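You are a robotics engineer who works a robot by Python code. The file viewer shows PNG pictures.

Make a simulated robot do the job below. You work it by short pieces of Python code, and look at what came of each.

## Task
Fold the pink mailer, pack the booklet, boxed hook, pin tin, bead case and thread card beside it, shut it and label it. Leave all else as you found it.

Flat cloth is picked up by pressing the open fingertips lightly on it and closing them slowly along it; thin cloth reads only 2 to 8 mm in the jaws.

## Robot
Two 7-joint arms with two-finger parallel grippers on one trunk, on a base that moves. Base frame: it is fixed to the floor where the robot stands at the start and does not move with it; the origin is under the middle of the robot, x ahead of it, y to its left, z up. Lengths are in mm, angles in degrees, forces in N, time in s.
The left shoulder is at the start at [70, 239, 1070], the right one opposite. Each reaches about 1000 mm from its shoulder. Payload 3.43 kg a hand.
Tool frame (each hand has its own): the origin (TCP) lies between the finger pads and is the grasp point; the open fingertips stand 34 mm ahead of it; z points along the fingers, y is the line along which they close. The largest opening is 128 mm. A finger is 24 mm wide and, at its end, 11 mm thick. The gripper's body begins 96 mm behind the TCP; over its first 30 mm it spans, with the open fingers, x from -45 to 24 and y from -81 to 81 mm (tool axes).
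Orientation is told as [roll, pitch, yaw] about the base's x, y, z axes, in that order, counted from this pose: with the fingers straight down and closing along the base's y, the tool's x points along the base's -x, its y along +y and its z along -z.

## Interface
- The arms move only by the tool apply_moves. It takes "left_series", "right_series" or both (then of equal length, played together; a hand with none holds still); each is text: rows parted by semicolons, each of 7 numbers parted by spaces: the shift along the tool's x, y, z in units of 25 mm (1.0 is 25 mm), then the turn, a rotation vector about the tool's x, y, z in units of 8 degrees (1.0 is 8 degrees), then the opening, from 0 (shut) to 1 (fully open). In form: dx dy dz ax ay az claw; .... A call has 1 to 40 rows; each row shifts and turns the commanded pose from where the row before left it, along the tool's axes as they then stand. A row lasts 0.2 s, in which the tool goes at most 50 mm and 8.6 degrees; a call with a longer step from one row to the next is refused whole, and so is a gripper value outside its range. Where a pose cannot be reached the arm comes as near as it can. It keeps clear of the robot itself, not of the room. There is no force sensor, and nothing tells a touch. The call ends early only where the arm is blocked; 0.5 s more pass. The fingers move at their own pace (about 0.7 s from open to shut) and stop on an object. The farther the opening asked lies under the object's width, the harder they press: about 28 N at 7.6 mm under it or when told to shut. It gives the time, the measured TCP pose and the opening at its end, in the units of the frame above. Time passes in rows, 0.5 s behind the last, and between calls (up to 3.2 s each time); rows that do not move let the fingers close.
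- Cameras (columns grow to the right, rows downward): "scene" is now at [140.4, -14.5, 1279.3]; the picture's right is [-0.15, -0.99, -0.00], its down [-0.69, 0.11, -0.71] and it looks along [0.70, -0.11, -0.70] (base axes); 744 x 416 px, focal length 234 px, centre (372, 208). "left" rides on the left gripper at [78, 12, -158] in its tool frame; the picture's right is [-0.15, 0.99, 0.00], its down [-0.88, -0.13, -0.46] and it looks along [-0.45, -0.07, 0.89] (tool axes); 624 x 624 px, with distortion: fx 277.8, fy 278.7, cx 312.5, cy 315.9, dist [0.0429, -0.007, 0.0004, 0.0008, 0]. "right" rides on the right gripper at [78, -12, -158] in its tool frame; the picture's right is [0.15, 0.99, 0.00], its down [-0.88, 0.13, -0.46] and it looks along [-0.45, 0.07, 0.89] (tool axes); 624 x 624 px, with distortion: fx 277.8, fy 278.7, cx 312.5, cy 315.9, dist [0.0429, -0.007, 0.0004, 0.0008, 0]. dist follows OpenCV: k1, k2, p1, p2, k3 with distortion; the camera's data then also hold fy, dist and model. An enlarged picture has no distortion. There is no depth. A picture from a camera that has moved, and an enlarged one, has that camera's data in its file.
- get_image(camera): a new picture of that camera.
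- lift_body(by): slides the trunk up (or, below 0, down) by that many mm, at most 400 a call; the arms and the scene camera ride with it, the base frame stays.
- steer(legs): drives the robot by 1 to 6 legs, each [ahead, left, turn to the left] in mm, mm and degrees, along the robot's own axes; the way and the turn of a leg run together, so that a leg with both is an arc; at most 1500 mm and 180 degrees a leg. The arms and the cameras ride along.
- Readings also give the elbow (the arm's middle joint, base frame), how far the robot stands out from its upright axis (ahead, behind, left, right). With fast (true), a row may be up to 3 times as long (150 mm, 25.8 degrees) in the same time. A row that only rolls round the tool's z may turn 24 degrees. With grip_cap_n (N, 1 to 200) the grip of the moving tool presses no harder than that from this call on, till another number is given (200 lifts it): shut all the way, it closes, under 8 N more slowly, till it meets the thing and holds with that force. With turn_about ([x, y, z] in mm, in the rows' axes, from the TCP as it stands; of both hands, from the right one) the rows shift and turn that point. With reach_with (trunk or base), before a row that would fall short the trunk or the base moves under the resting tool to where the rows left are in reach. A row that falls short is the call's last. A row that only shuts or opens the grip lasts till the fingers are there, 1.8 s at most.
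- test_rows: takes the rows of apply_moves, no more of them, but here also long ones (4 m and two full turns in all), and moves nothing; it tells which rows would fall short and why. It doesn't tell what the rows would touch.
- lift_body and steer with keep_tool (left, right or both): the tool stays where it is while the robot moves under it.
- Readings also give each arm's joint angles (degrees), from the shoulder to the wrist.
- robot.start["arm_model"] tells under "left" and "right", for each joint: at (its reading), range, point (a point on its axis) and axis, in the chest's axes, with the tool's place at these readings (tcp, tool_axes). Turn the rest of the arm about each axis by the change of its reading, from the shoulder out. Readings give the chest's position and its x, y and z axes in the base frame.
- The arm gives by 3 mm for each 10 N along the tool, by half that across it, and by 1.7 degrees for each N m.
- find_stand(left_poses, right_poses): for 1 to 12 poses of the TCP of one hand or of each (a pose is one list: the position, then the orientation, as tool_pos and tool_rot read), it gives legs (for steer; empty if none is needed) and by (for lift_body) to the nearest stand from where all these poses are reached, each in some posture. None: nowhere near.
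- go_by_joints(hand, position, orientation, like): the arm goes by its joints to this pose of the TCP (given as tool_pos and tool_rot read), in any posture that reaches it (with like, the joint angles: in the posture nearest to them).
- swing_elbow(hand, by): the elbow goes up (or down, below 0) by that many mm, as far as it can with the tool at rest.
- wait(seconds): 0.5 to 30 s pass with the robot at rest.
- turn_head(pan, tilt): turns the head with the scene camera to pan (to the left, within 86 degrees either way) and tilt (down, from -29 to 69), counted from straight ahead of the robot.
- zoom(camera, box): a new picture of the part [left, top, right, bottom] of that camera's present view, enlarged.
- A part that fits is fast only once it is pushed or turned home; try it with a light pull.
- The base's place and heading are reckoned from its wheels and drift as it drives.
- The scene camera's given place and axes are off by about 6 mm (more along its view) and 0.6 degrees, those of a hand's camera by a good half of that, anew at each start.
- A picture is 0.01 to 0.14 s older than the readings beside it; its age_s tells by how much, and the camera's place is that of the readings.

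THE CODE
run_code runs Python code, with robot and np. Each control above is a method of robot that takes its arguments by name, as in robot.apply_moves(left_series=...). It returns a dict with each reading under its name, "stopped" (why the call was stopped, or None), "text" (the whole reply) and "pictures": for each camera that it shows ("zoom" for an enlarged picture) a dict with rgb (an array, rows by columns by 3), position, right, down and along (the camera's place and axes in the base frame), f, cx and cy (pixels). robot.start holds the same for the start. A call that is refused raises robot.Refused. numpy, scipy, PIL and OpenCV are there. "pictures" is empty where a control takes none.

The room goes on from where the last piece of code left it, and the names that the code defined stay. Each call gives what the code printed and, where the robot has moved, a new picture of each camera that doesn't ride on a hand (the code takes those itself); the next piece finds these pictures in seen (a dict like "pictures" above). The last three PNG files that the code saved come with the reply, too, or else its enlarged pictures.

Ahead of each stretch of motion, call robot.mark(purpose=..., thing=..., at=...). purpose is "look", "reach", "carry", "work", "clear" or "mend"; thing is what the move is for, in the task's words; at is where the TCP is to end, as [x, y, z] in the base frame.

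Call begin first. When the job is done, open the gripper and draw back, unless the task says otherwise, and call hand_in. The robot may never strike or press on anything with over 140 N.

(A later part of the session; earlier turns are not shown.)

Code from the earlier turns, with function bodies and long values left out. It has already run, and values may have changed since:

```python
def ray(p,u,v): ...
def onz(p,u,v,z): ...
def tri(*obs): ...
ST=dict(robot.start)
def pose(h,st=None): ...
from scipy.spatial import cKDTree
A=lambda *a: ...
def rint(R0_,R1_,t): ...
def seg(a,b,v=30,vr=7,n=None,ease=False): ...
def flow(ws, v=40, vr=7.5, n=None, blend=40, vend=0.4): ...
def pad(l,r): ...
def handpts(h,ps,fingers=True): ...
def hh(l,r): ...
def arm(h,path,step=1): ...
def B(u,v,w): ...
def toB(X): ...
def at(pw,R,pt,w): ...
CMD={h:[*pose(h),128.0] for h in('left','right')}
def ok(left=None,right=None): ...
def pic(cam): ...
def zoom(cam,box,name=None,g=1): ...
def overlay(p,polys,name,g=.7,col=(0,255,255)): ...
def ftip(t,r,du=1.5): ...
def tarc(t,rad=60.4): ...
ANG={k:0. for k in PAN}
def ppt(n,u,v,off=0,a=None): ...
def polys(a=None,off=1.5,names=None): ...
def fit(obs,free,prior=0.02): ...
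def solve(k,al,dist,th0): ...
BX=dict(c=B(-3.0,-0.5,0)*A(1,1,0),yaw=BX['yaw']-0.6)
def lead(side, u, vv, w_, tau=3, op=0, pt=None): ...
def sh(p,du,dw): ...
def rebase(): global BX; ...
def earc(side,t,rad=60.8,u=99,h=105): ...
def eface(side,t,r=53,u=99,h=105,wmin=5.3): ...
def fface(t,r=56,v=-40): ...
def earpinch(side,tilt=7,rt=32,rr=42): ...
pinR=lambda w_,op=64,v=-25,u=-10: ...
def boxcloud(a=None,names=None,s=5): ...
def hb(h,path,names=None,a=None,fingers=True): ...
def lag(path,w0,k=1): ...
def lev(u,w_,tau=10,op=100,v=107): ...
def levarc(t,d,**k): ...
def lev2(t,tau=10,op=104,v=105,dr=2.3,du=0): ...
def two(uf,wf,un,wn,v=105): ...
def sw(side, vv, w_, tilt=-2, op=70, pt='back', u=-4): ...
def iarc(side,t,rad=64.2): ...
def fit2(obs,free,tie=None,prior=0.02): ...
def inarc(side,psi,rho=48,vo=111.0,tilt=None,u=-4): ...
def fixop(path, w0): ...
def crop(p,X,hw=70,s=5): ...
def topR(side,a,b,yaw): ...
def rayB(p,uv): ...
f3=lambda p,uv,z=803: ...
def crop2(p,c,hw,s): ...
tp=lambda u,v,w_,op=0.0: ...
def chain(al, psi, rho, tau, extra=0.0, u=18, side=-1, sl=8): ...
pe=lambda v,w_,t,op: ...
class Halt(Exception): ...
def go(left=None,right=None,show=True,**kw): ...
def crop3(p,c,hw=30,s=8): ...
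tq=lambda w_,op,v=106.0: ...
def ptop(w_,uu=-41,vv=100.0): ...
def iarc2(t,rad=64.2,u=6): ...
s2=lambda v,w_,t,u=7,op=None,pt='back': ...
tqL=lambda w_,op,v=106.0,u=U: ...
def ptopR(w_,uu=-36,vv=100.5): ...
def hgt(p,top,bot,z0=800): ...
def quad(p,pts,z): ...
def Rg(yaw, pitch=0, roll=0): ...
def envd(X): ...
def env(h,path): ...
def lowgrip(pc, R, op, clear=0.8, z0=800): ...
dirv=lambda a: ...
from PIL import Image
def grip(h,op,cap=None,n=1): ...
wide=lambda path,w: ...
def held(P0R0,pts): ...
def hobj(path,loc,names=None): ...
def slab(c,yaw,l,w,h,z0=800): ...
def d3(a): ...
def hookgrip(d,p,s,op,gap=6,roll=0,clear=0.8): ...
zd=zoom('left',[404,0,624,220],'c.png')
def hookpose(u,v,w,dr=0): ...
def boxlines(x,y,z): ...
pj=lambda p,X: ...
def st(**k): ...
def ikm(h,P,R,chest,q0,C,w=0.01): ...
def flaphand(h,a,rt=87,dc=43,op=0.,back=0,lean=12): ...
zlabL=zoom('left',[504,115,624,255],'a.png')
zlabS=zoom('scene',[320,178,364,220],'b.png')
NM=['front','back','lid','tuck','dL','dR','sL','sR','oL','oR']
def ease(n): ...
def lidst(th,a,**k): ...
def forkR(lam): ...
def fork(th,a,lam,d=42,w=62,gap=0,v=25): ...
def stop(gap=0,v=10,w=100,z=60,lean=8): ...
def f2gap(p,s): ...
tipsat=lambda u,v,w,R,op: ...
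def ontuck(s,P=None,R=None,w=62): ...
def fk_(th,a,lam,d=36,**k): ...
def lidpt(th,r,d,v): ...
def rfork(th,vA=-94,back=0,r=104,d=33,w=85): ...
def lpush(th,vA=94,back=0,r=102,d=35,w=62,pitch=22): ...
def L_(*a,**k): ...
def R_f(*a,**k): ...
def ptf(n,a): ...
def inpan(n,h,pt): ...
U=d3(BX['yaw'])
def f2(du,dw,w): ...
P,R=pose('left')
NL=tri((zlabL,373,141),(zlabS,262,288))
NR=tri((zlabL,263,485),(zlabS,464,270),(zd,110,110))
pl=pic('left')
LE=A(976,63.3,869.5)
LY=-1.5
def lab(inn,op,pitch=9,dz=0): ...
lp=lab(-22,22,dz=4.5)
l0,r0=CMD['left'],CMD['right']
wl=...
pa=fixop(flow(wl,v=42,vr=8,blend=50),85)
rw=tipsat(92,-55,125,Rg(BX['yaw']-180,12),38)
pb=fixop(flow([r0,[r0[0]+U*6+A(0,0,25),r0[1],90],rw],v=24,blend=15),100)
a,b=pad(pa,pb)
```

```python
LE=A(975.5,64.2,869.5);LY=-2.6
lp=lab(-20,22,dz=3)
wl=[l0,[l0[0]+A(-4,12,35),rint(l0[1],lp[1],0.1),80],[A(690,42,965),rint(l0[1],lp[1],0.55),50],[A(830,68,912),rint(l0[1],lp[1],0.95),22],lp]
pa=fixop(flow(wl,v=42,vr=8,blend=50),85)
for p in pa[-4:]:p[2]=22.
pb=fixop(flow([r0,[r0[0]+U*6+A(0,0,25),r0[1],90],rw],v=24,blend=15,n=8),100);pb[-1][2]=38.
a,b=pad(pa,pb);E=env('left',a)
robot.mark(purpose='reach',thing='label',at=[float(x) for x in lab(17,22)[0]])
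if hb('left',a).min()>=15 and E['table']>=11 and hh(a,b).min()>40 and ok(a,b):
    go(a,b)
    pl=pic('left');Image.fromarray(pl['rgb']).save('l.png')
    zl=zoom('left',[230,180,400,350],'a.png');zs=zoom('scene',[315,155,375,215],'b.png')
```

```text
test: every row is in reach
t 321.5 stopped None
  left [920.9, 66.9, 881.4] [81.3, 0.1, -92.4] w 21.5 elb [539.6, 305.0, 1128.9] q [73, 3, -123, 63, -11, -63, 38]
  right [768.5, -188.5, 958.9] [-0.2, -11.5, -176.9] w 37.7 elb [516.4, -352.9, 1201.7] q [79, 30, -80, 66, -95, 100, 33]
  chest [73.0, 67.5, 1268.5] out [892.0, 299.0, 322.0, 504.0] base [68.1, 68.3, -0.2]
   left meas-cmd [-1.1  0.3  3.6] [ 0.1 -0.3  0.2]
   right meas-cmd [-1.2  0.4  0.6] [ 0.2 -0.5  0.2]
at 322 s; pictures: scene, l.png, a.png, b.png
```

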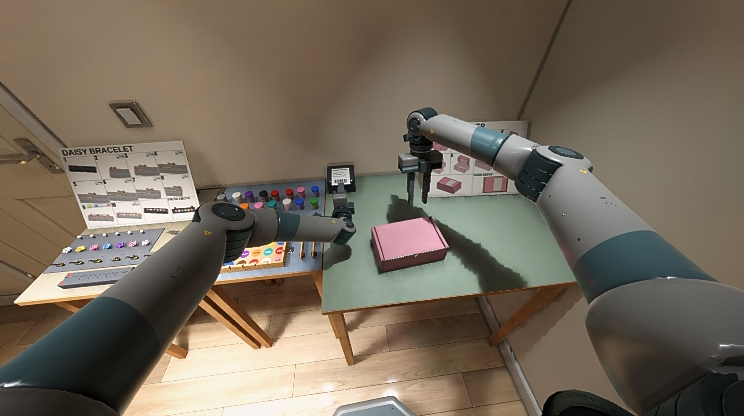

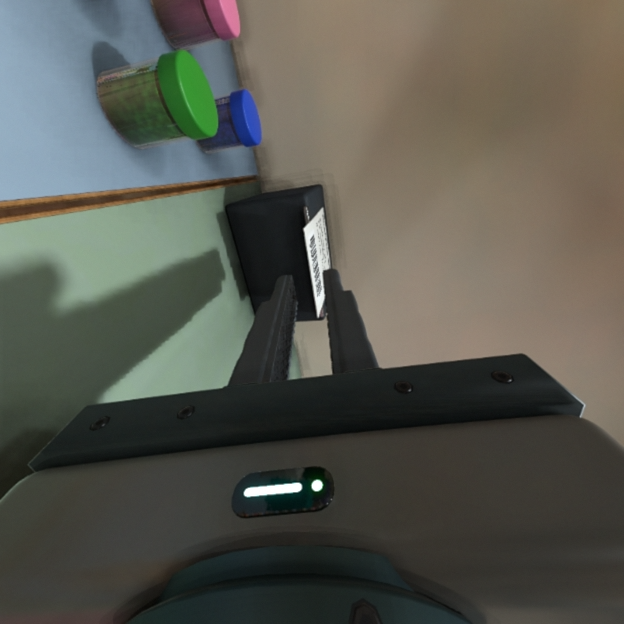

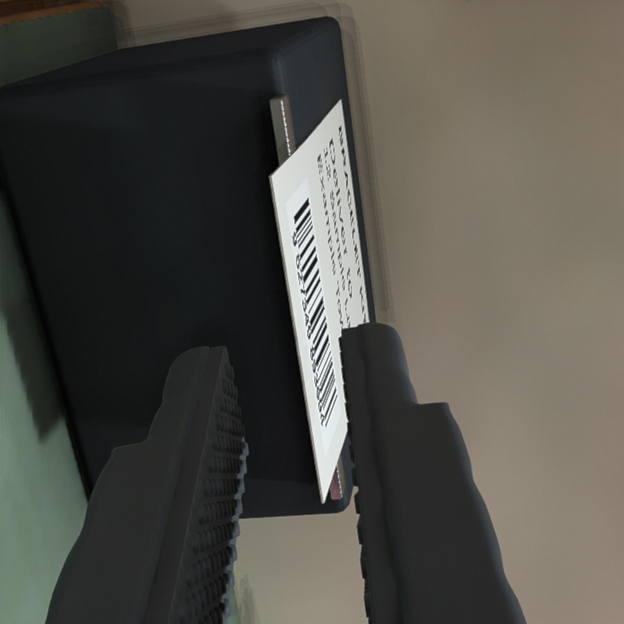

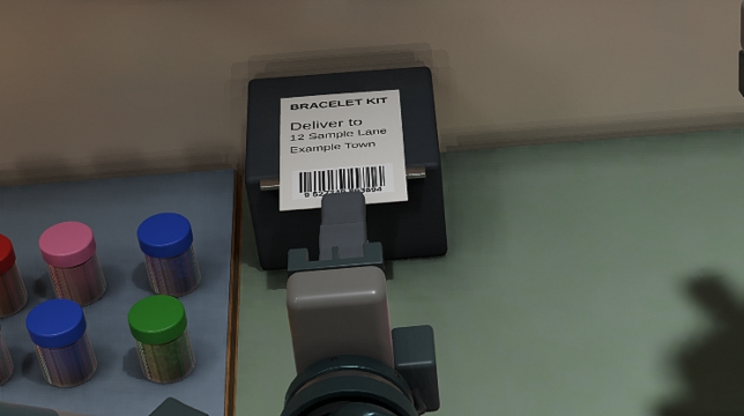

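```python
NLp=tri((zl,273,176),(zs,279,211));NRp=tri((zl,323,503),(zs,408,201));FLp=tri((zl,342,100),(zs,281,98));print(NLp,NRp,FLp)
print('bar',tri((zl,283,99),(zs,261,187)))
P,R=pose('left');w=ST['left_gripper_width']
print('model tips',[pj(zl,P+R@A(11,s*w/2,34)) for s in(-1,1)],'seen (226,348),(342,329)')
print('tips',P+R@A(0,0,34))
zbx=zoom('scene',[362,208,458,280],'a.png')
```

```text
(array([972.3, 102.1, 874. ]), [1.3, 1.3]) (array([972. ,  26.2, 872.2]), [1.9, 1.9]) (array([1085.7,   96.5,  874.4]), [1.5, 1.5])
bar (array([997.2, 112.1, 873.7]), [1.5, 1.5])
model tips [(235.62303912304498, 342.7324436808525), (344.12311444976746, 327.1687301405375)] seen (226,348),(342,329)
tips [954.5  65.5 876.3]
at 322 s; pictures: a.png
```

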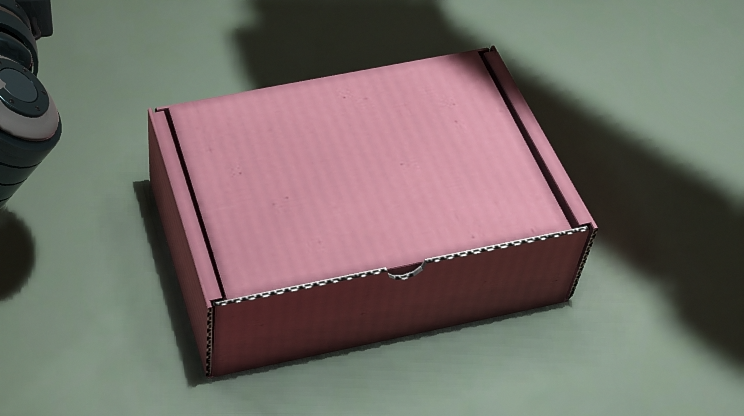

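```python
LE=A(973,64.3,874.0)
gl=lab(17,22);gl[0]=gl[0]-A(-0.8,0.3,3.2)
pa=seg(CMD['left'],gl,n=3,ease=True)
if ok(left=pa):
    go(left=pa)
    zl=zoom('left',[230,180,400,350],'a.png');zs=zoom('scene',[315,155,375,215],'b.png')
    P,R=pose('left');print('tips',P+R@A(0,0,34))
```

```text
test: every row is in reach
t 322.6 stopped None
  left [956.0, 66.3, 880.1] [81.1, -0.1, -92.5] w 21.5 elb [537.5, 281.7, 1117.7] q [72, 0, -124, 52, -11, -56, 39]
  right [768.5, -188.5, 958.9] [-0.2, -11.5, -176.9] w 37.7 elb [514.8, -355.1, 1201.0] q [79, 30, -80, 66, -95, 100, 33]
  chest [72.1, 67.5, 1268.3] out [928.0, 299.0, 310.0, 504.0] base [68.1, 68.2, -0.2]
   left meas-cmd [-1.2  1.5  4. ] [-0.1 -0.1  0.1]
   right meas-cmd [-1.2  0.4  0.6] [ 0.2 -0.5  0.2]
tips [989.6  64.8 874.8]
at 323 s; pictures: scene, a.png, b.png
```

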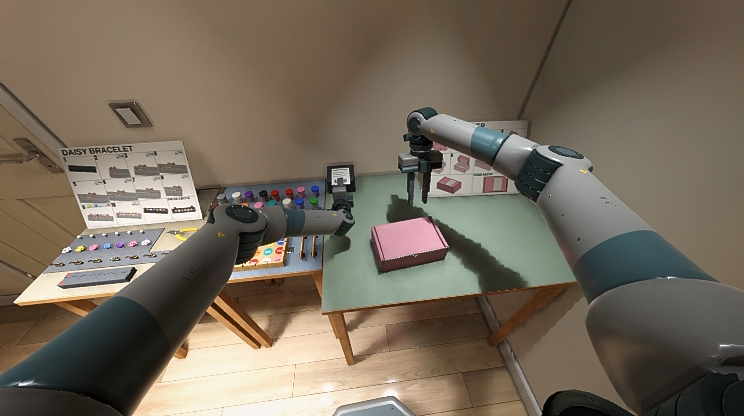

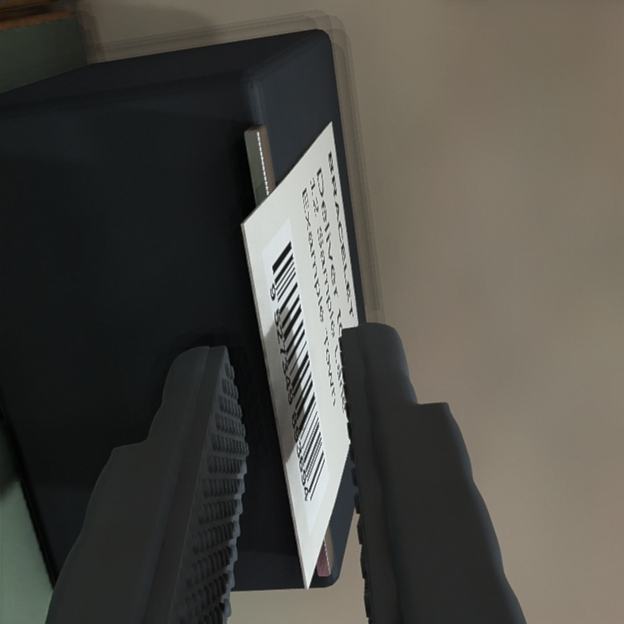

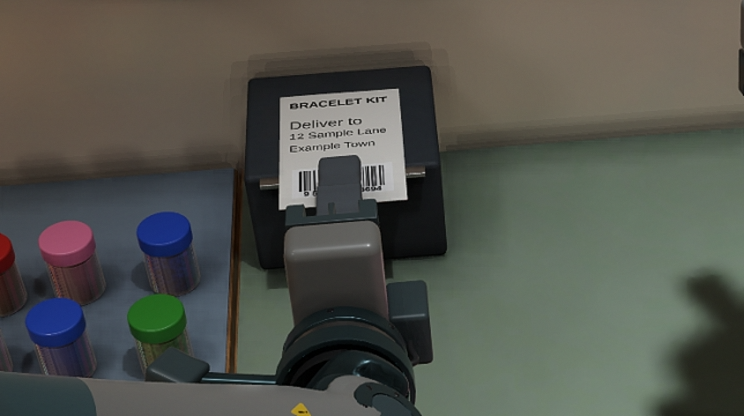

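```python
grip('left',0,12)
zl=zoom('left',[230,180,400,350],'a.png');zs=zoom('scene',[315,155,375,215],'b.png')
```

```text
t 324.0 stopped None
  left [956.6, 67.8, 882.6] [81.5, 0.2, -92.3] w 0.3 elb [538.9, 280.2, 1121.6] q [72, 0, -123, 52, -11, -56, 40]
  right [768.1, -188.6, 959.1] [-0.2, -11.5, -176.9] w 37.7 elb [514.8, -355.1, 1201.0] q [79, 30, -80, 66, -95, 100, 33]
  chest [70.3, 68.7, 1268.2] out [926.0, 299.0, 310.0, 503.0] base [68.1, 68.2, -0.2]
   left meas-cmd [-0.6  3.   6.5] [ 0.2 -0.5  0.3]
   right meas-cmd [-1.6  0.3  0.8] [ 0.2 -0.5  0.2]
at 324 s; pictures: scene, a.png, b.png
```

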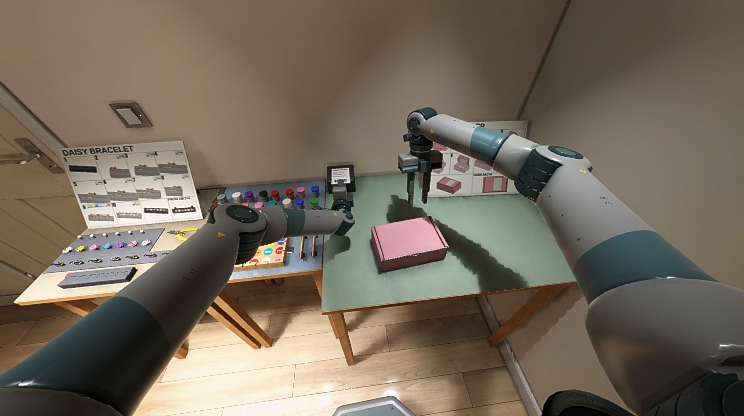

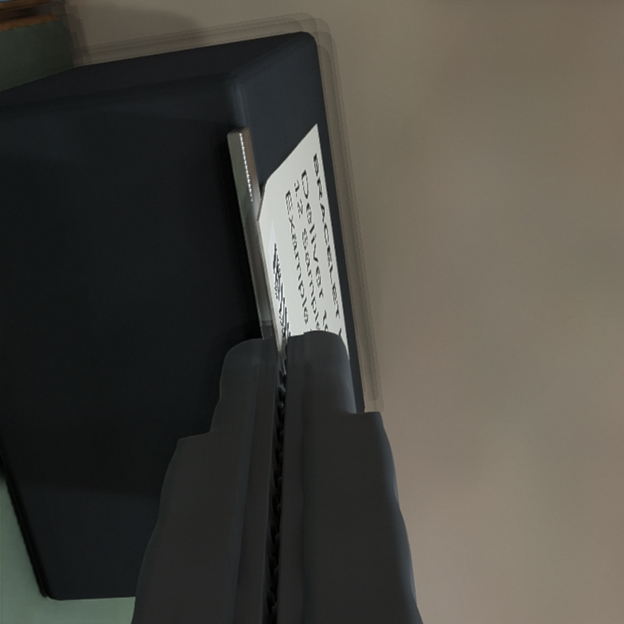

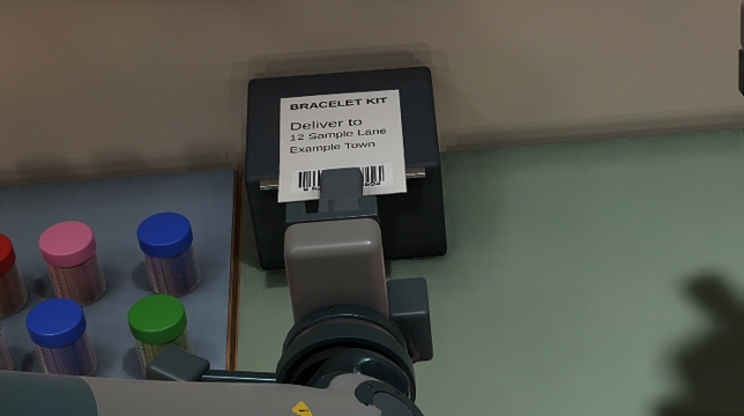

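```python
l0=CMD['left']
robot.mark(purpose='carry',thing='label',at=[float(x) for x in B(-74,-21,95)])
pa=[[l0[0]+d3(LY)*x+A(0,0,z),l0[1],0.] for x,z in((-0.5,4),(-3,12),(-9,22),(-18,32),(-26,38))]
go(left=pa)
pl=pic('left');Image.fromarray(pl['rgb']).save('l.png')
zl=zoom('left',[200,160,400,360],'a.png');zs=zoom('scene',[315,155,375,215],'b.png')
```

```text
t 325.5 stopped None
  left [927.9, 65.9, 917.7] [80.9, 0.2, -92.4] w 0.3 elb [551.2, 311.1, 1157.4] q [77, 4, -123, 66, -8, -64, 36]
  right [768.3, -188.4, 959.0] [-0.2, -11.5, -176.9] w 37.7 elb [514.8, -355.1, 1201.0] q [79, 30, -80, 66, -95, 100, 33]
  chest [72.0, 67.4, 1270.0] out [899.0, 299.0, 329.0, 504.0] base [68.1, 68.2, -0.2]
   left meas-cmd [-3.4 -0.   3.6] [0.2 0.1 0.2]
   right meas-cmd [-1.4  0.5  0.7] [ 0.2 -0.5  0.2]
at 326 s; pictures: scene, l.png, a.png, b.png
```

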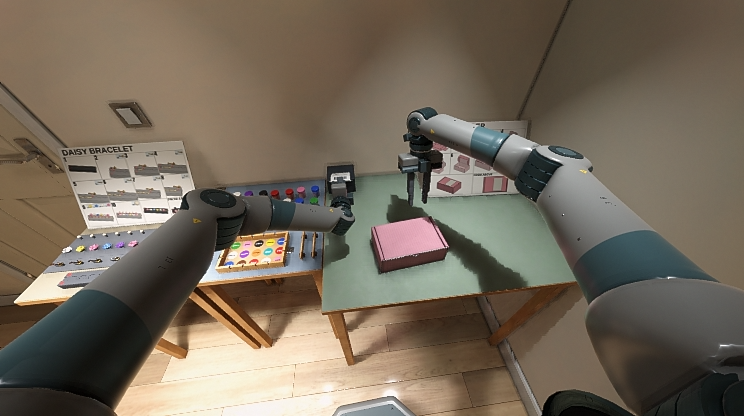

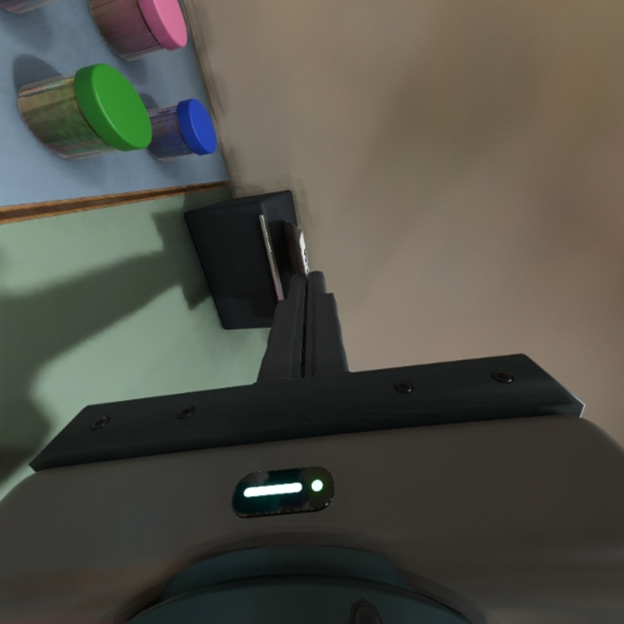

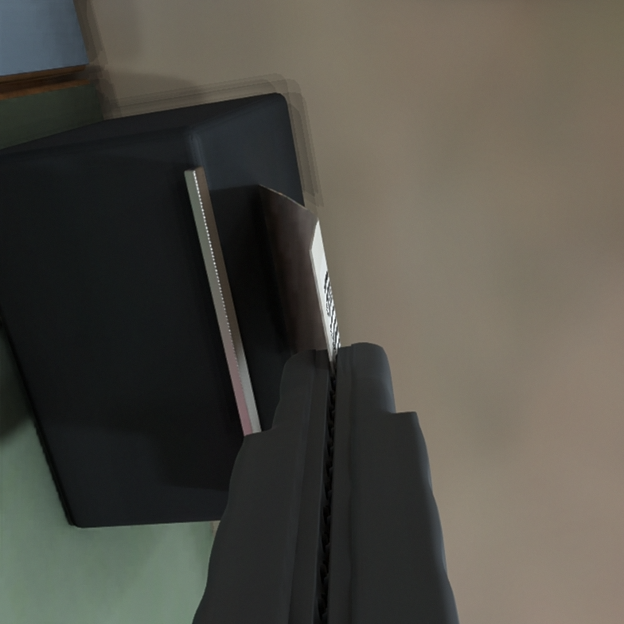

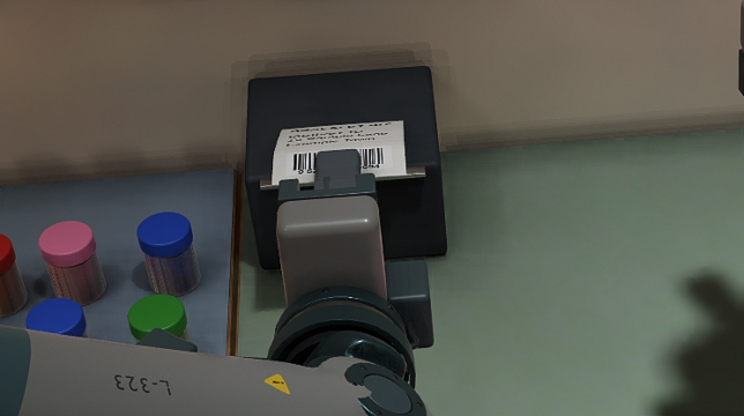

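```python
Xf,r_=tri((zl,261,185),(zs,280,131));Xn,r2=tri((zl,311,252),(zs,272,186));P,R=pose('left');print(Xf,r_,Xn,r2,'tips',P+R@A(0,0,34))
def Rlab(pitch=9): return Rg(BX['yaw']-90,0,-(90-pitch))
def ltip(u,w,v=-21,pitch=9,op=0.): return at(B(u,v,w),Rlab(pitch),(0,0,34),op)
l0=CMD['left'];lh=ltip(-28,138)
wl=[l0,[l0[0]+A(-40,0,30),l0[1],0],[ltip(10,150,v=130)[0],rint(l0[1],lh[1],0.6),0],ltip(-28,145,v=20),lh]
pa=flow(wl,v=36,vr=6,blend=50,vend=0.3)
labloc=np.array([[x,-dy*(z/97)**2,34+z] for x in(-38,0,38) for z in np.linspace(0,97,8) for dy in(0,50)])
Tr=cKDTree(handpts('right',CMD['right']))
cl=np.array([Tr.query(labloc@p[1].T+p[0])[0].min() for p in pa]).round()
print(len(pa),hb('left',pa),cl,hobj(pa,labloc),hh(pa,None).min(),sep='\n');arm('left',pa+[ltip(-40,88)],3)
ok(left=pa+[ltip(-40,88)])
```

```text
[1043.3   97.9  879.2] [1.3, 1.3] [943.6 101.8 914.7] [1.4, 1.4] tips [961.4  64.5 912.3]
16
[59. 57. 50. 38. 30. 23. 17. 15. 25. 49. 65. 66. 64. 61. 58. 56.]
[237. 218. 193. 172. 154. 143. 137. 128. 120. 108.  89.  61.  31.  12.  18.  14.]
[233. 218. 192. 162. 134. 108.  87.  75.  61.  43.  26.  15.  10.   8.   4.   3.]
109.0
   0 [923.  66. 920.] [77, 4, -123, 67, -8, -64, 36] 0.0 [ 552.  313. 1156.]
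   3 [842.  51. 946.] [80, 7, -122, 86, -6, -80, 33] 0.0 [ 556.  332. 1175.]
   6 [745.  22. 951.] [78, 4, -122, 100, -5, -97, 31] 0.0 [ 554.  312. 1162.]
   9 [654. -12. 954.] [74, -2, -122, 107, -5, -113, 30] 0.0 [ 544.  265. 1136.]
   12 [613. -97. 951.] [60, -9, -109, 98, -18, -115, 13] 0.0 [ 492.  206. 1050.]
   15 [ 608. -163.  943.] [57, -18, -108, 85, -17, -112, 13] 0.0 [ 466.  144. 1046.]
   16 [ 596. -164.  893.] [53, -19, -112, 80, -20, -109, 17] 0.0 [ 445.  140. 1021.]
test: every row is in reach
at 326 s; pictures: scene
```

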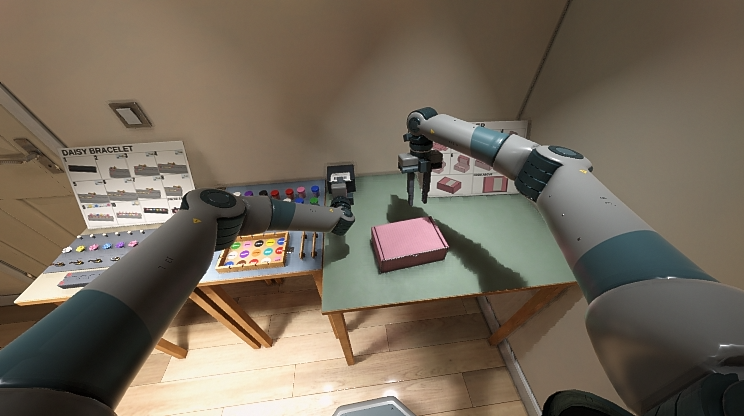

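```python
lh=ltip(-33,146)
wl=[l0,[l0[0]+A(-40,0,32),l0[1],0],[ltip(5,160,v=135)[0],rint(l0[1],lh[1],0.6),0],ltip(-33,156,v=25),lh]
pa=flow(wl,v=36,vr=6,blend=50,vend=0.3)
cl=np.array([Tr.query(labloc@p[1].T+p[0])[0].min() for p in pa]).round();c1=hb('left',pa);print(len(pa),c1,cl,hobj(pa,labloc))
if c1.min()>=15 and cl.min()>=12 and ok(left=pa):
    go(left=pa)
    pl=pic('left');Image.fromarray(pl['rgb']).save('l.png')
    zr=zoom('right',[60,130,460,450],'a.png');zs=zoom('scene',[360,195,462,280],'b.png')
```

```text
16 [59. 58. 51. 40. 33. 28. 24. 23. 35. 59. 75. 76. 75. 72. 67. 65.] [237. 217. 192. 169. 152. 140. 135. 130. 122. 109.  89.  63.  35.  19.  22.  18.] [233. 218. 193. 163. 135. 110.  91.  82.  63.  44.  28.  22.  21.  18.  13.  10.]
test: every row is in reach
t 329.4 stopped None
  left [599.6, -162.3, 953.1] [80.9, 0.0, -87.0] w 0.3 elb [414.2, 163.2, 978.7] q [44, -16, -95, 88, -37, -106, -4]
  right [768.5, -188.4, 958.7] [-0.2, -11.5, -176.9] w 37.7 elb [519.1, -351.4, 1200.5] q [79, 29, -80, 65, -95, 100, 33]
  chest [71.9, 67.7, 1269.8] out [837.0, 299.0, 311.0, 503.0] base [68.1, 68.3, -0.2]
   left meas-cmd [-3.   0.9  1.8] [-0.   0.1  0.1]
   right meas-cmd [-1.2  0.5  0.4] [ 0.2 -0.5  0.2]
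at 329 s; pictures: scene, l.png, a.png, b.png
```

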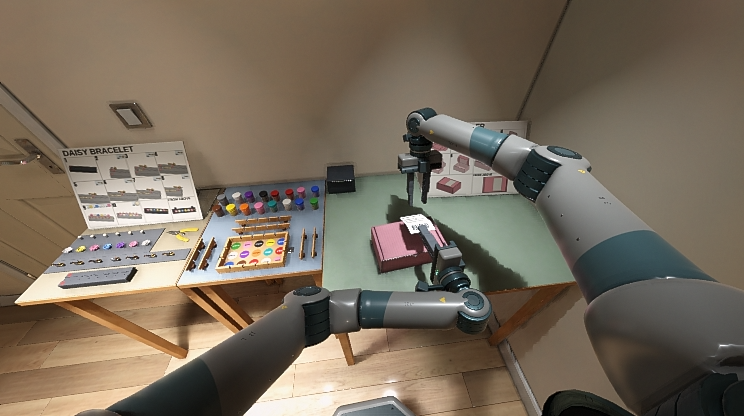

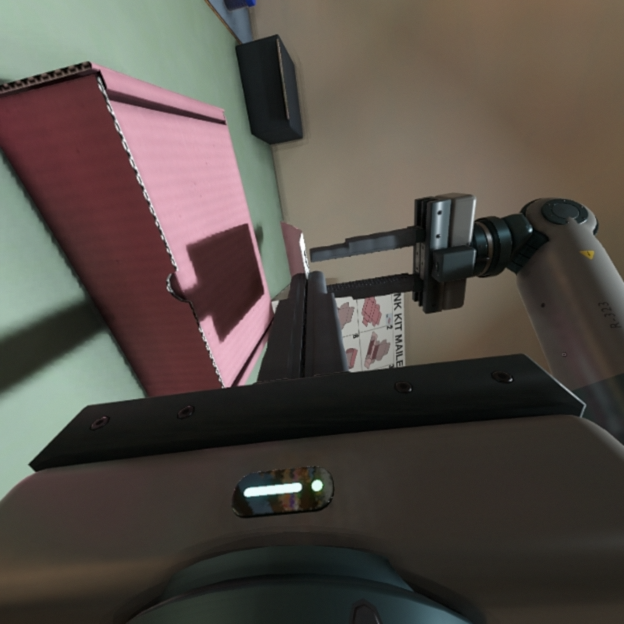

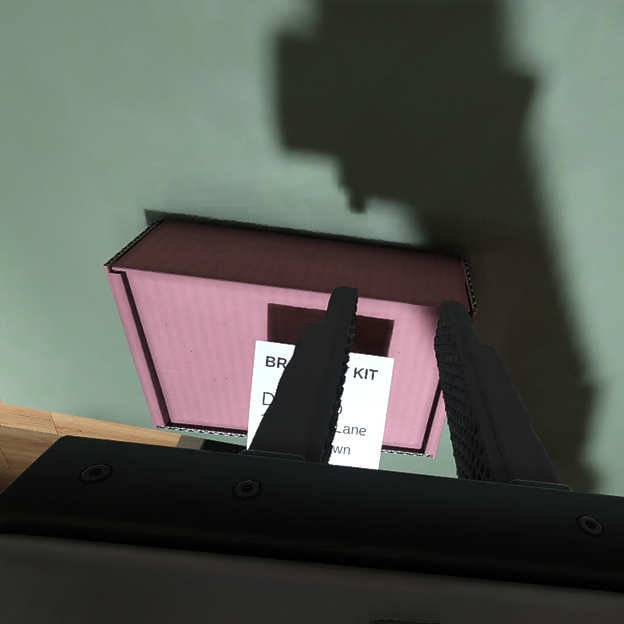

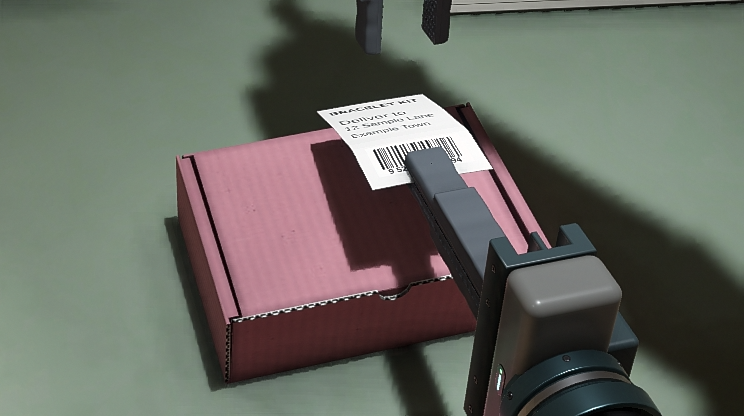

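```python
obs=[(zr,'back',138.5,105,-1.5,(107,265)),(zr,'lid',138.5,96.5,-1.5,(128,271)),(zr,'lid',272,96.5,-1.5,(170,426)),(zr,'lid',272,-96.5,-1.5,(424,450)),(zr,'back',68.7,105,-1.5,(159,221)),(zr,'back',68.7,-105,-1.5,(463,258)),
(zs,'lid',138.5,96.5,-1.5,(194,156)),(zs,'lid',272,96.5,-1.5,(243,315)),(zs,'front',-139.3,105,0,(231,322)),(zs,'front',-68.7,105,-1.5,(227,383)),(zs,'lid',138.5,-96.5,-1.5,(457,108)),
(pl,'front',-139.3,105,0,(100,76)),(pl,'front',-139.3,10.5,0,(176,271)),(pl,'front',-139.3,-10.5,0,(187,301)),(pl,'lid',138.5,96.5,-1.5,(226,125))]
fit(obs,['du','dv','dyaw','back','lid']);rebase()
FL,r1=tri((zr,256,341),(zs,318,111),(pl,283,224));FR,r2=tri((zr,390,358),(zs,422,94));print(toB(FL),r1,toB(FR),r2)
P,R=pose('left');T=P+R@A(0,0,34);print('tips',toB(T),'far mid rel',toB((FL+FR)/2)-toB(T),'edge yaw',np.degrees(np.arctan2(*(toB(FR)-toB(FL))[[0,1]]*A(1,-1))))
def onplane(p,uv,P0,n):
    o,d=ray(p,*uv);return o+d*((P0-o)@n)/(d@n)
for uv in((372,190),(492,168)): X=onplane(zs,uv,T,R[:,1]);print('near',toB(X),(X-T)@R)
print('lid top',toB(ppt('lid',138.5,0,-1.5)),toB(ppt('lid',272,0,-1.5)))
overlay(zs,polys(names=NM,off=-1.5),'b.png');overlay(zr,polys(names=NM,off=-1.5),'a.png')
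```

```text
{'du': np.float64(-4.1), 'dv': np.float64(2.2), 'dyaw': np.float64(0.9), 'back': np.float64(90.7), 'lid': np.float64(89.5)} res [4.7 0.4 1.4 3.  6.3 2.1 1.  1.1 1.1 2.6 2.2 5.6 0.4 0.9 0.6]
{'c': array([ 663.8, -137. ,    0. ]), 'yaw': np.float64(3.7318513673434754)}
[ 56.2  12.3 110. ] [1.6, 1.3, 2.5] [ 54.5 -60.1 108.8] [1.2, 1.2]
tips [-32.2 -21.5 147.7] far mid rel [ 87.5  -2.4 -38.3] edge yaw -1.3005504697673882
near [-48.4  16.4 150.4] [ 37.7  -0.  -16.9]
near [-49.  -59.1 150.3] [-37.8  -0.  -16.5]
lid top [67.9  0.  72.8] [-65.6   0.   72.3]
at 329 s; pictures: b.png, a.png
```

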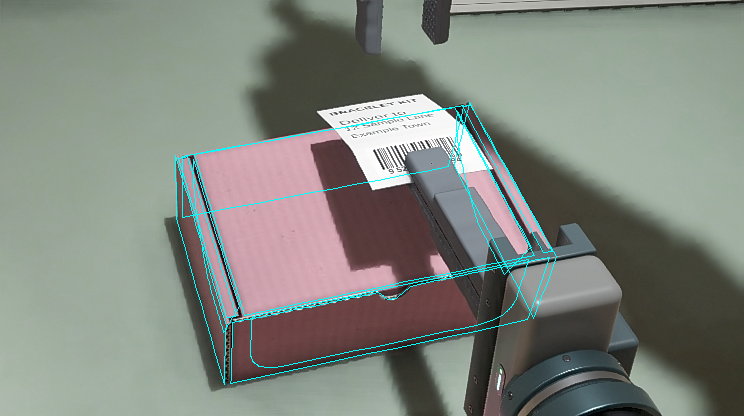

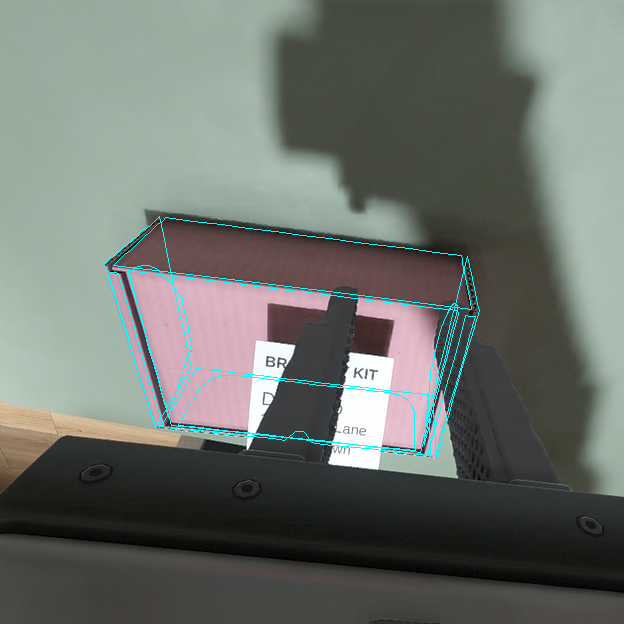

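```python
oL=A(2.4,-0.8,-1.8)
def LT(u,h,v=-20.5,op=0.): p=ltip(u,72.6+h,v=v,op=op);p[0]=p[0]+oL;return p
def press(u,h,v=-21,lean=12,op=38.):
    return at(B(u,v,72.6+h)+A(1,-0.4,-0.4),Rg(BX['yaw']-180,lean),(11 if lean>3 else 0,0,34),op)
pa=seg(CMD['left'],LT(-29.5,48),n=4,ease=True)
pb=seg(CMD['right'],press(92,34),n=4,ease=True)
Tr2=[cKDTree(handpts('right',q)).query(labloc[::2]@p[1].T+p[0])[0].min().round() for p,q in zip(pa,pb)]
print(hb('left',pa),hb('right',pb),hh(pa,pb),Tr2)
if ok(pa+[LT(-38,15)],pb+[press(50,0)]):
    go(pa,pb)
    zl=zoom('left',[180,150,380,350],'c.png');zr=zoom('right',[110,150,510,450],'a.png');zs=zoom('scene',[360,195,462,280],'b.png')
```

```text
[59. 51. 42. 37.] [54. 49. 43. 39.] [111. 106. 101.  98.] [np.float64(14.0), np.float64(10.0), np.float64(7.0), np.float64(11.0)]
test: every row is in reach
t 330.7 stopped None
  left [603.5, -162.4, 927.2] [80.9, 0.1, -86.6] w 0.3 elb [412.3, 161.0, 972.2] q [43, -16, -96, 84, -37, -105, 0]
  right [753.2, -151.7, 940.6] [-0.2, -11.6, -176.4] w 37.7 elb [519.4, -341.6, 1188.5] q [77, 28, -80, 70, -95, 98, 37]
  chest [71.8, 67.8, 1270.0] out [822.0, 299.0, 311.0, 493.0] base [68.1, 68.2, -0.2]
   left meas-cmd [-1.1 -0.1  3.1] [ 0.1  0.1 -0.3]
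   right meas-cmd [-1.1  0.9 -1.1] [ 0.2 -0.4 -0.2]
at 331 s; pictures: scene, c.png, a.png, b.png
```

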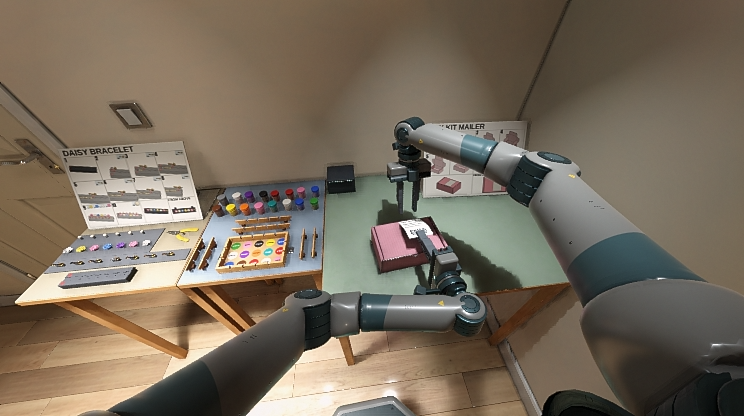

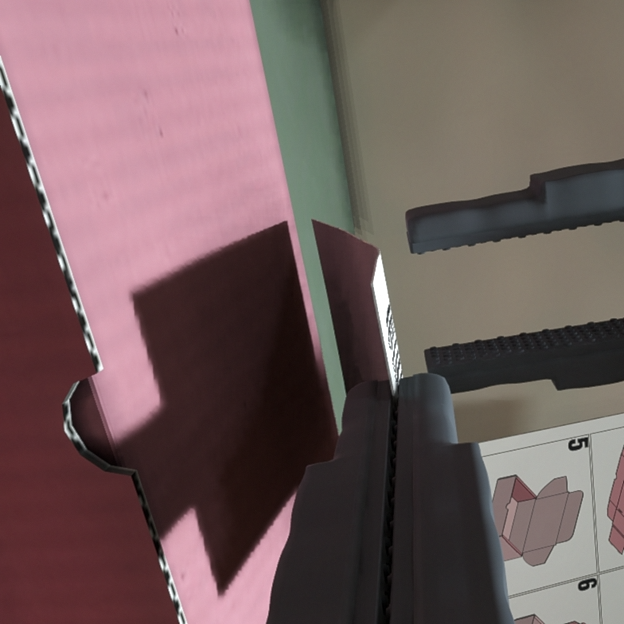

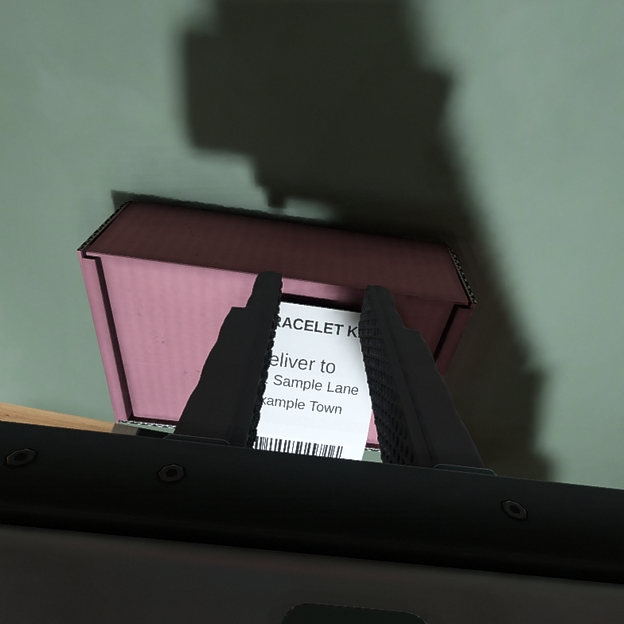

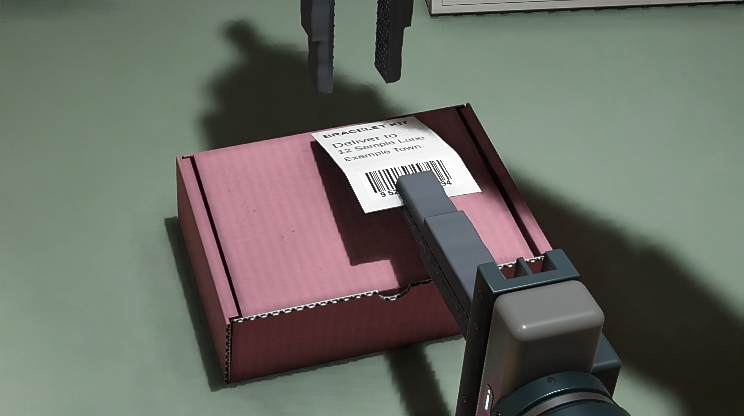

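```python
o1,da=ray(zr,281,302);_,db=ray(zr,361,310);n_=np.cross(da,db)
X=onplane(zl,(312,220),o1,n_);Xs=onplane(zs,(311,132),o1,n_);print('far-left',toB(X),toB(Xs),tri((zl,312,220),(zs,311,132))[1])
print('hinge edge seen at',toB(onz(zr,200,266,872.8)),toB(onz(zr,320,279,872.8)),toB(onz(zr,440,294,872.8)))
print('shadow corners',[toB(onz(zl,*uv,872.6)).round(1).tolist() for uv in((287,221),(133,296))],'lid edge',toB(onz(zl,270,130,872.8)))
print('edge dir',toB(onz(zr,281,302,X[2])),toB(onz(zr,361,310,X[2])))
P,R=pose('left');print('tips',toB(P+R@A(0,0,34)))
```

```text
far-left [58.6 14.4 82.6] [59.6 15.  84.2] [0.1, 0.1]
hinge edge seen at [68.8 44.6 72.8] [ 70.8 -20.4  72.8] [ 71.6 -87.1  72.8]
shadow corners [[64.6, 14.3, 72.6], [-47.3, 19.7, 72.6]] lid edge [66.1 41.2 72.8]
edge dir [59.2 -1.1 82.6] [ 60.9 -44.6  82.6]
tips [-28.3 -21.6 121.8]
at 331 s; pictures: none, as the robot has not moved
```

```python
oL=A(1.2,0,-2.6)
pa=[LT(u,h) for u,h in((-29.5,43),(-29.7,37.5),(-33.3,30),(-36.3,23),(-37.8,17.5),(-38.3,15.5),(-38.3,15.5),(-38.3,15.5),(-38.3,15.5))]
pb=[press(*x) for x in((90,34),(85,34),(76,32),(66,27),(57,19),(52,11),(51,4),(51,0),(51,-2.5))]
print(hb('left',pa),hh(pa,pb).min())
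if ok(pa,pb):
    go(pa,pb)
    zl=zoom('left',[180,150,380,350],'c.png');zr=zoom('right',[110,150,510,450],'a.png');zs=zoom('scene',[360,195,462,280],'b.png')
    P,R=pose('left');print('tips',toB(P+R@A(0,0,34)));P,R=pose('right');print('right corner',toB(P+R@A(11,0,34)))
```

```text
[31. 26. 18. 11.  6.  4.  4.  4.  4.] 67.0
test: every row is in reach
t 333.1 stopped None
  left [595.7, -161.5, 893.1] [80.9, 0.1, -86.1] w 0.3 elb [417.2, 150.9, 986.9] q [46, -17, -104, 80, -31, -107, 8]
  right [710.4, -156.2, 908.5] [-0.1, -11.6, -176.5] w 37.7 elb [501.2, -372.5, 1165.1] q [73, 32, -81, 79, -96, 96, 43]
  chest [70.1, 68.4, 1270.8] out [779.0, 299.0, 312.0, 522.0] base [68.1, 68.2, -0.2]
   left meas-cmd [1.1 0.6 2.3] [0.1 0.1 0.2]
   right meas-cmd [-3.  -1.   3.3] [ 0.1 -0.4 -0.3]
tips [-36.  -19.9  87.7]
right corner [ 49.1 -22.2  73. ]
at 333 s; pictures: scene, c.png, a.png, b.png
```

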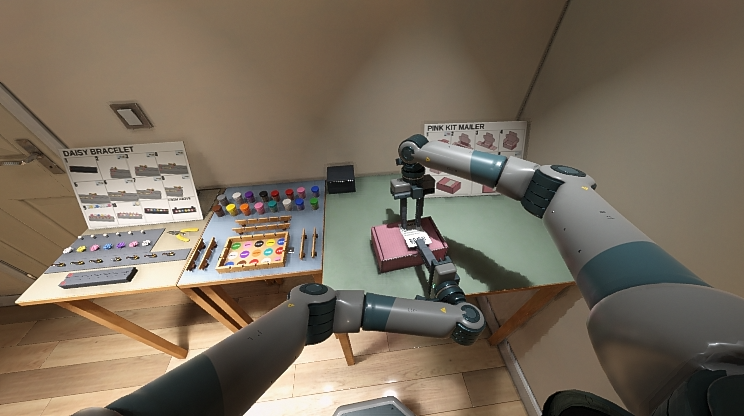

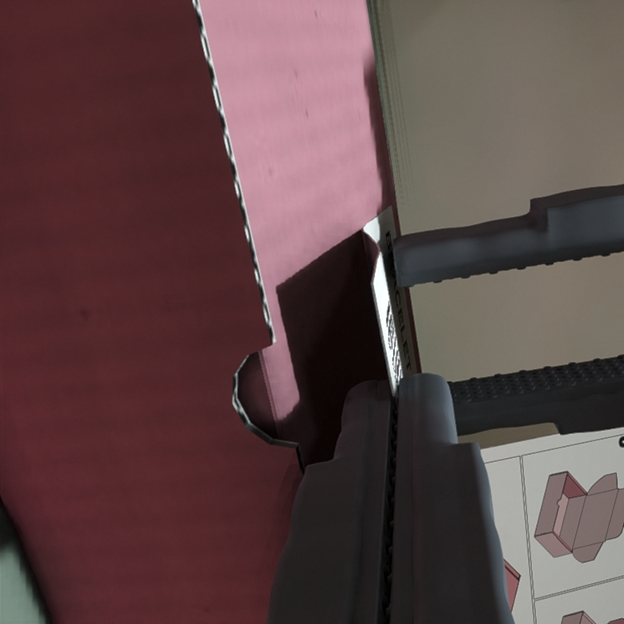

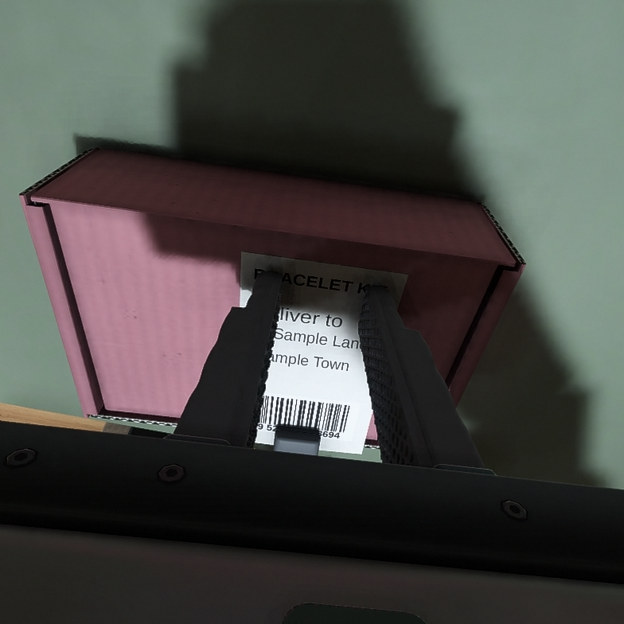

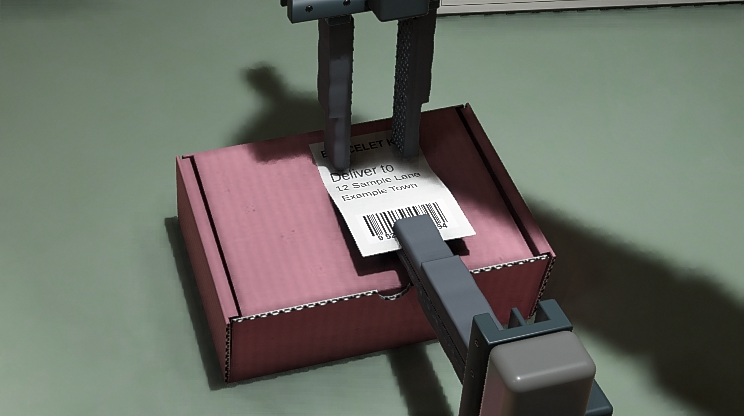

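```python
robot.mark(purpose='clear',thing='label',at=[float(x) for x in ltip(-72,56,pitch=20)[0]])
def LS(u,w,pitch,op=8.): p=ltip(u,w,v=-20.5,pitch=pitch,op=op);p[0]=p[0]+A(0,0,-2.3);return p
l0=CMD['left']
pa=[[l0[0]+A(0,0,2.5),l0[1],8.],LS(-42,90.8,9),LS(-53,92.5,9),LS(-68,93,10),LS(-82,86,13),LS(-85,71,17),LS(-80,59,20),LS(-73.5,55,20),LS(-71.5,55,20)]
print(hb('left',pa),env('left',pa),hh(pa,None).min())
if ok(left=pa):
    go(left=pa)
    zl=zoom('left',[180,150,380,350],'c.png');zr=zoom('right',[110,150,510,450],'a.png');zs=zoom('scene',[360,195,462,280],'b.png')
    P,R=pose('left');print('tips',toB(P+R@A(0,12,34)))
```

```text
[ 3.  4.  5.  5. 17. 16.  8.  2.  2.] {'rwall': 459, 'bwall': 471, 'table': 21, 'board': 400, 'disp': 399, 'label': 377} 68.0
test: left hand would fall short: row 3, 4, 5 (row 3: the arm would meet the robot's body; short by 9.0 mm and 0.0 degrees; the last pose is in reach with the trunk moved by -350.0 mm; with reach_with the robot looks for a place from which the rows are in reach)
at 333 s; pictures: scene
```

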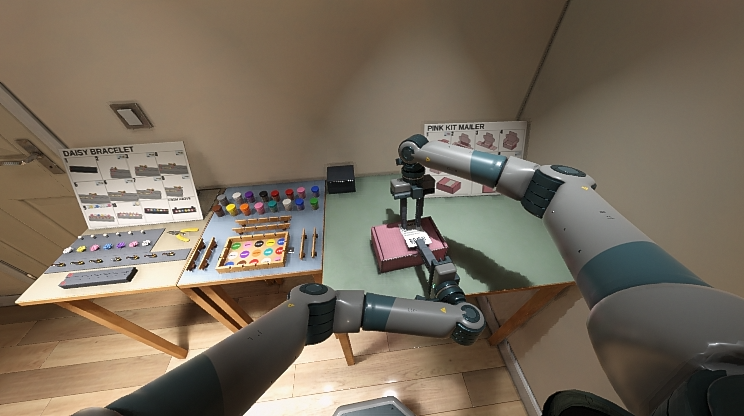

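```python
def LS(u,v,w,yaw,pitch,op=8.):
    p=at(B(u,v,w),Rg(BX['yaw']-90+yaw,0,-(90-pitch)),(0,0,34),op);p[0]=p[0]+A(0,0,-2.3);return p
pa=[[l0[0]+A(0,0,2.5),l0[1],8.],LS(-41,-19,91,-5,11),LS(-50,-16,92.5,-11,14),LS(-62,-12,93,-17,17),LS(-76,-9,91,-23,21),LS(-86,-9,80,-27,25),LS(-86,-11,66,-29,28),LS(-80,-13,58,-30,30),LS(-76.5,-14,56,-30,30)]
print(hb('left',pa),env('left',pa),hh(pa,None).min());arm('left',pa,2)
ok(left=pa)
T_=cKDTree(boxcloud(None,['front'],2));hp=handpts('left',pa[-1]);print(max(toB(x)[0] for x in hp if toB(x)[2]<72),toB(ppt('front',-124,0,-1.5)))
```

```text
[ 3.  3.  5.  4. 11. 16. 10.  2.  1.] {'rwall': 462, 'bwall': 471, 'table': 28, 'board': 400, 'disp': 399, 'label': 377} 68.0
   0 [ 595. -162.  893.] [46, -17, -104, 79, -31, -106, 9] 0.0 [416. 152. 986.]
   2 [ 582. -152.  898.] [48, -10, -104, 93, -26, -101, 5] 0.0 [443. 202. 990.]
   4 [ 559. -140.  901.] [52, -4, -104, 106, -19, -95, 1] 0.0 [ 465.  250. 1001.]
   6 [ 552. -141.  880.] [53, -1, -104, 107, -11, -88, -2] 0.0 [ 472.  268. 1007.]
   8 [ 562. -143.  871.] [53, -1, -103, 106, -8, -85, -2] 0.0 [ 476.  271. 1011.]
test: every row is in reach
-64.0048094716166 [-69.2   0.   56.8]
at 333 s; pictures: scene
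```

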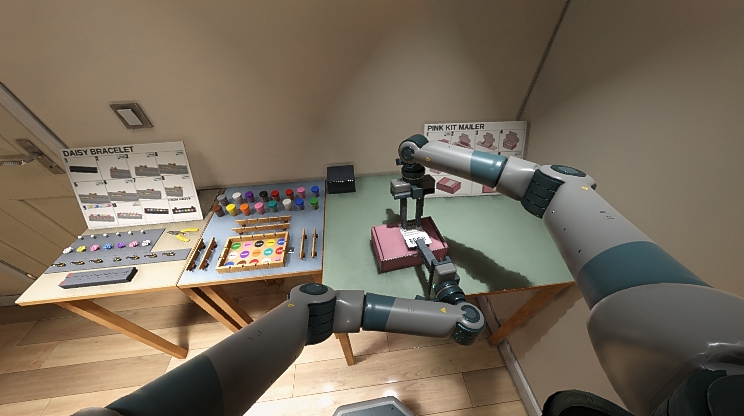

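```python
pa=[[l0[0]+A(0,0,2.5),l0[1],8.],LS(-41,-19,91,-5,11),LS(-50,-17,92.5,-11,14),LS(-62,-16,93,-17,17),LS(-76,-18,91,-23,21),LS(-87,-23,80,-27,25),LS(-89,-28,65,-29,28),LS(-84,-32,55,-30,30),LS(-81,-33,53,-30,30)]
print(hb('left',pa),env('left',pa),hh(pa,None).min())
if ok(left=pa):
    go(left=pa)
    zl=zoom('left',[150,130,410,390],'c.png');zr=zoom('right',[110,150,510,450],'a.png');zs=zoom('scene',[360,195,462,280],'b.png')
```

```text
[ 3.  3.  5.  4. 11. 16. 10.  4.  2.] {'rwall': 462, 'bwall': 471, 'table': 28, 'board': 400, 'disp': 399, 'label': 377} 68.0
test: every row is in reach
t 335.8 stopped None
  left [556.7, -161.3, 869.9] [60.2, 0.1, -116.2] w 8.3 elb [448.6, 261.2, 979.1] q [47, -2, -97, 104, -12, -85, -10]
  right [710.6, -156.2, 908.4] [-0.1, -11.6, -176.5] w 37.7 elb [499.9, -374.6, 1166.1] q [73, 32, -81, 79, -96, 96, 43]
  chest [68.9, 68.1, 1269.4] out [779.0, 299.0, 300.0, 522.0] base [68.1, 68.3, -0.2]
   left meas-cmd [-2.1  0.8  2.2] [ 0.  -0.2  0.1]
   right meas-cmd [-2.8 -1.   3.2] [ 0.1 -0.4 -0.3]
at 336 s; pictures: scene, c.png, a.png, b.png
```

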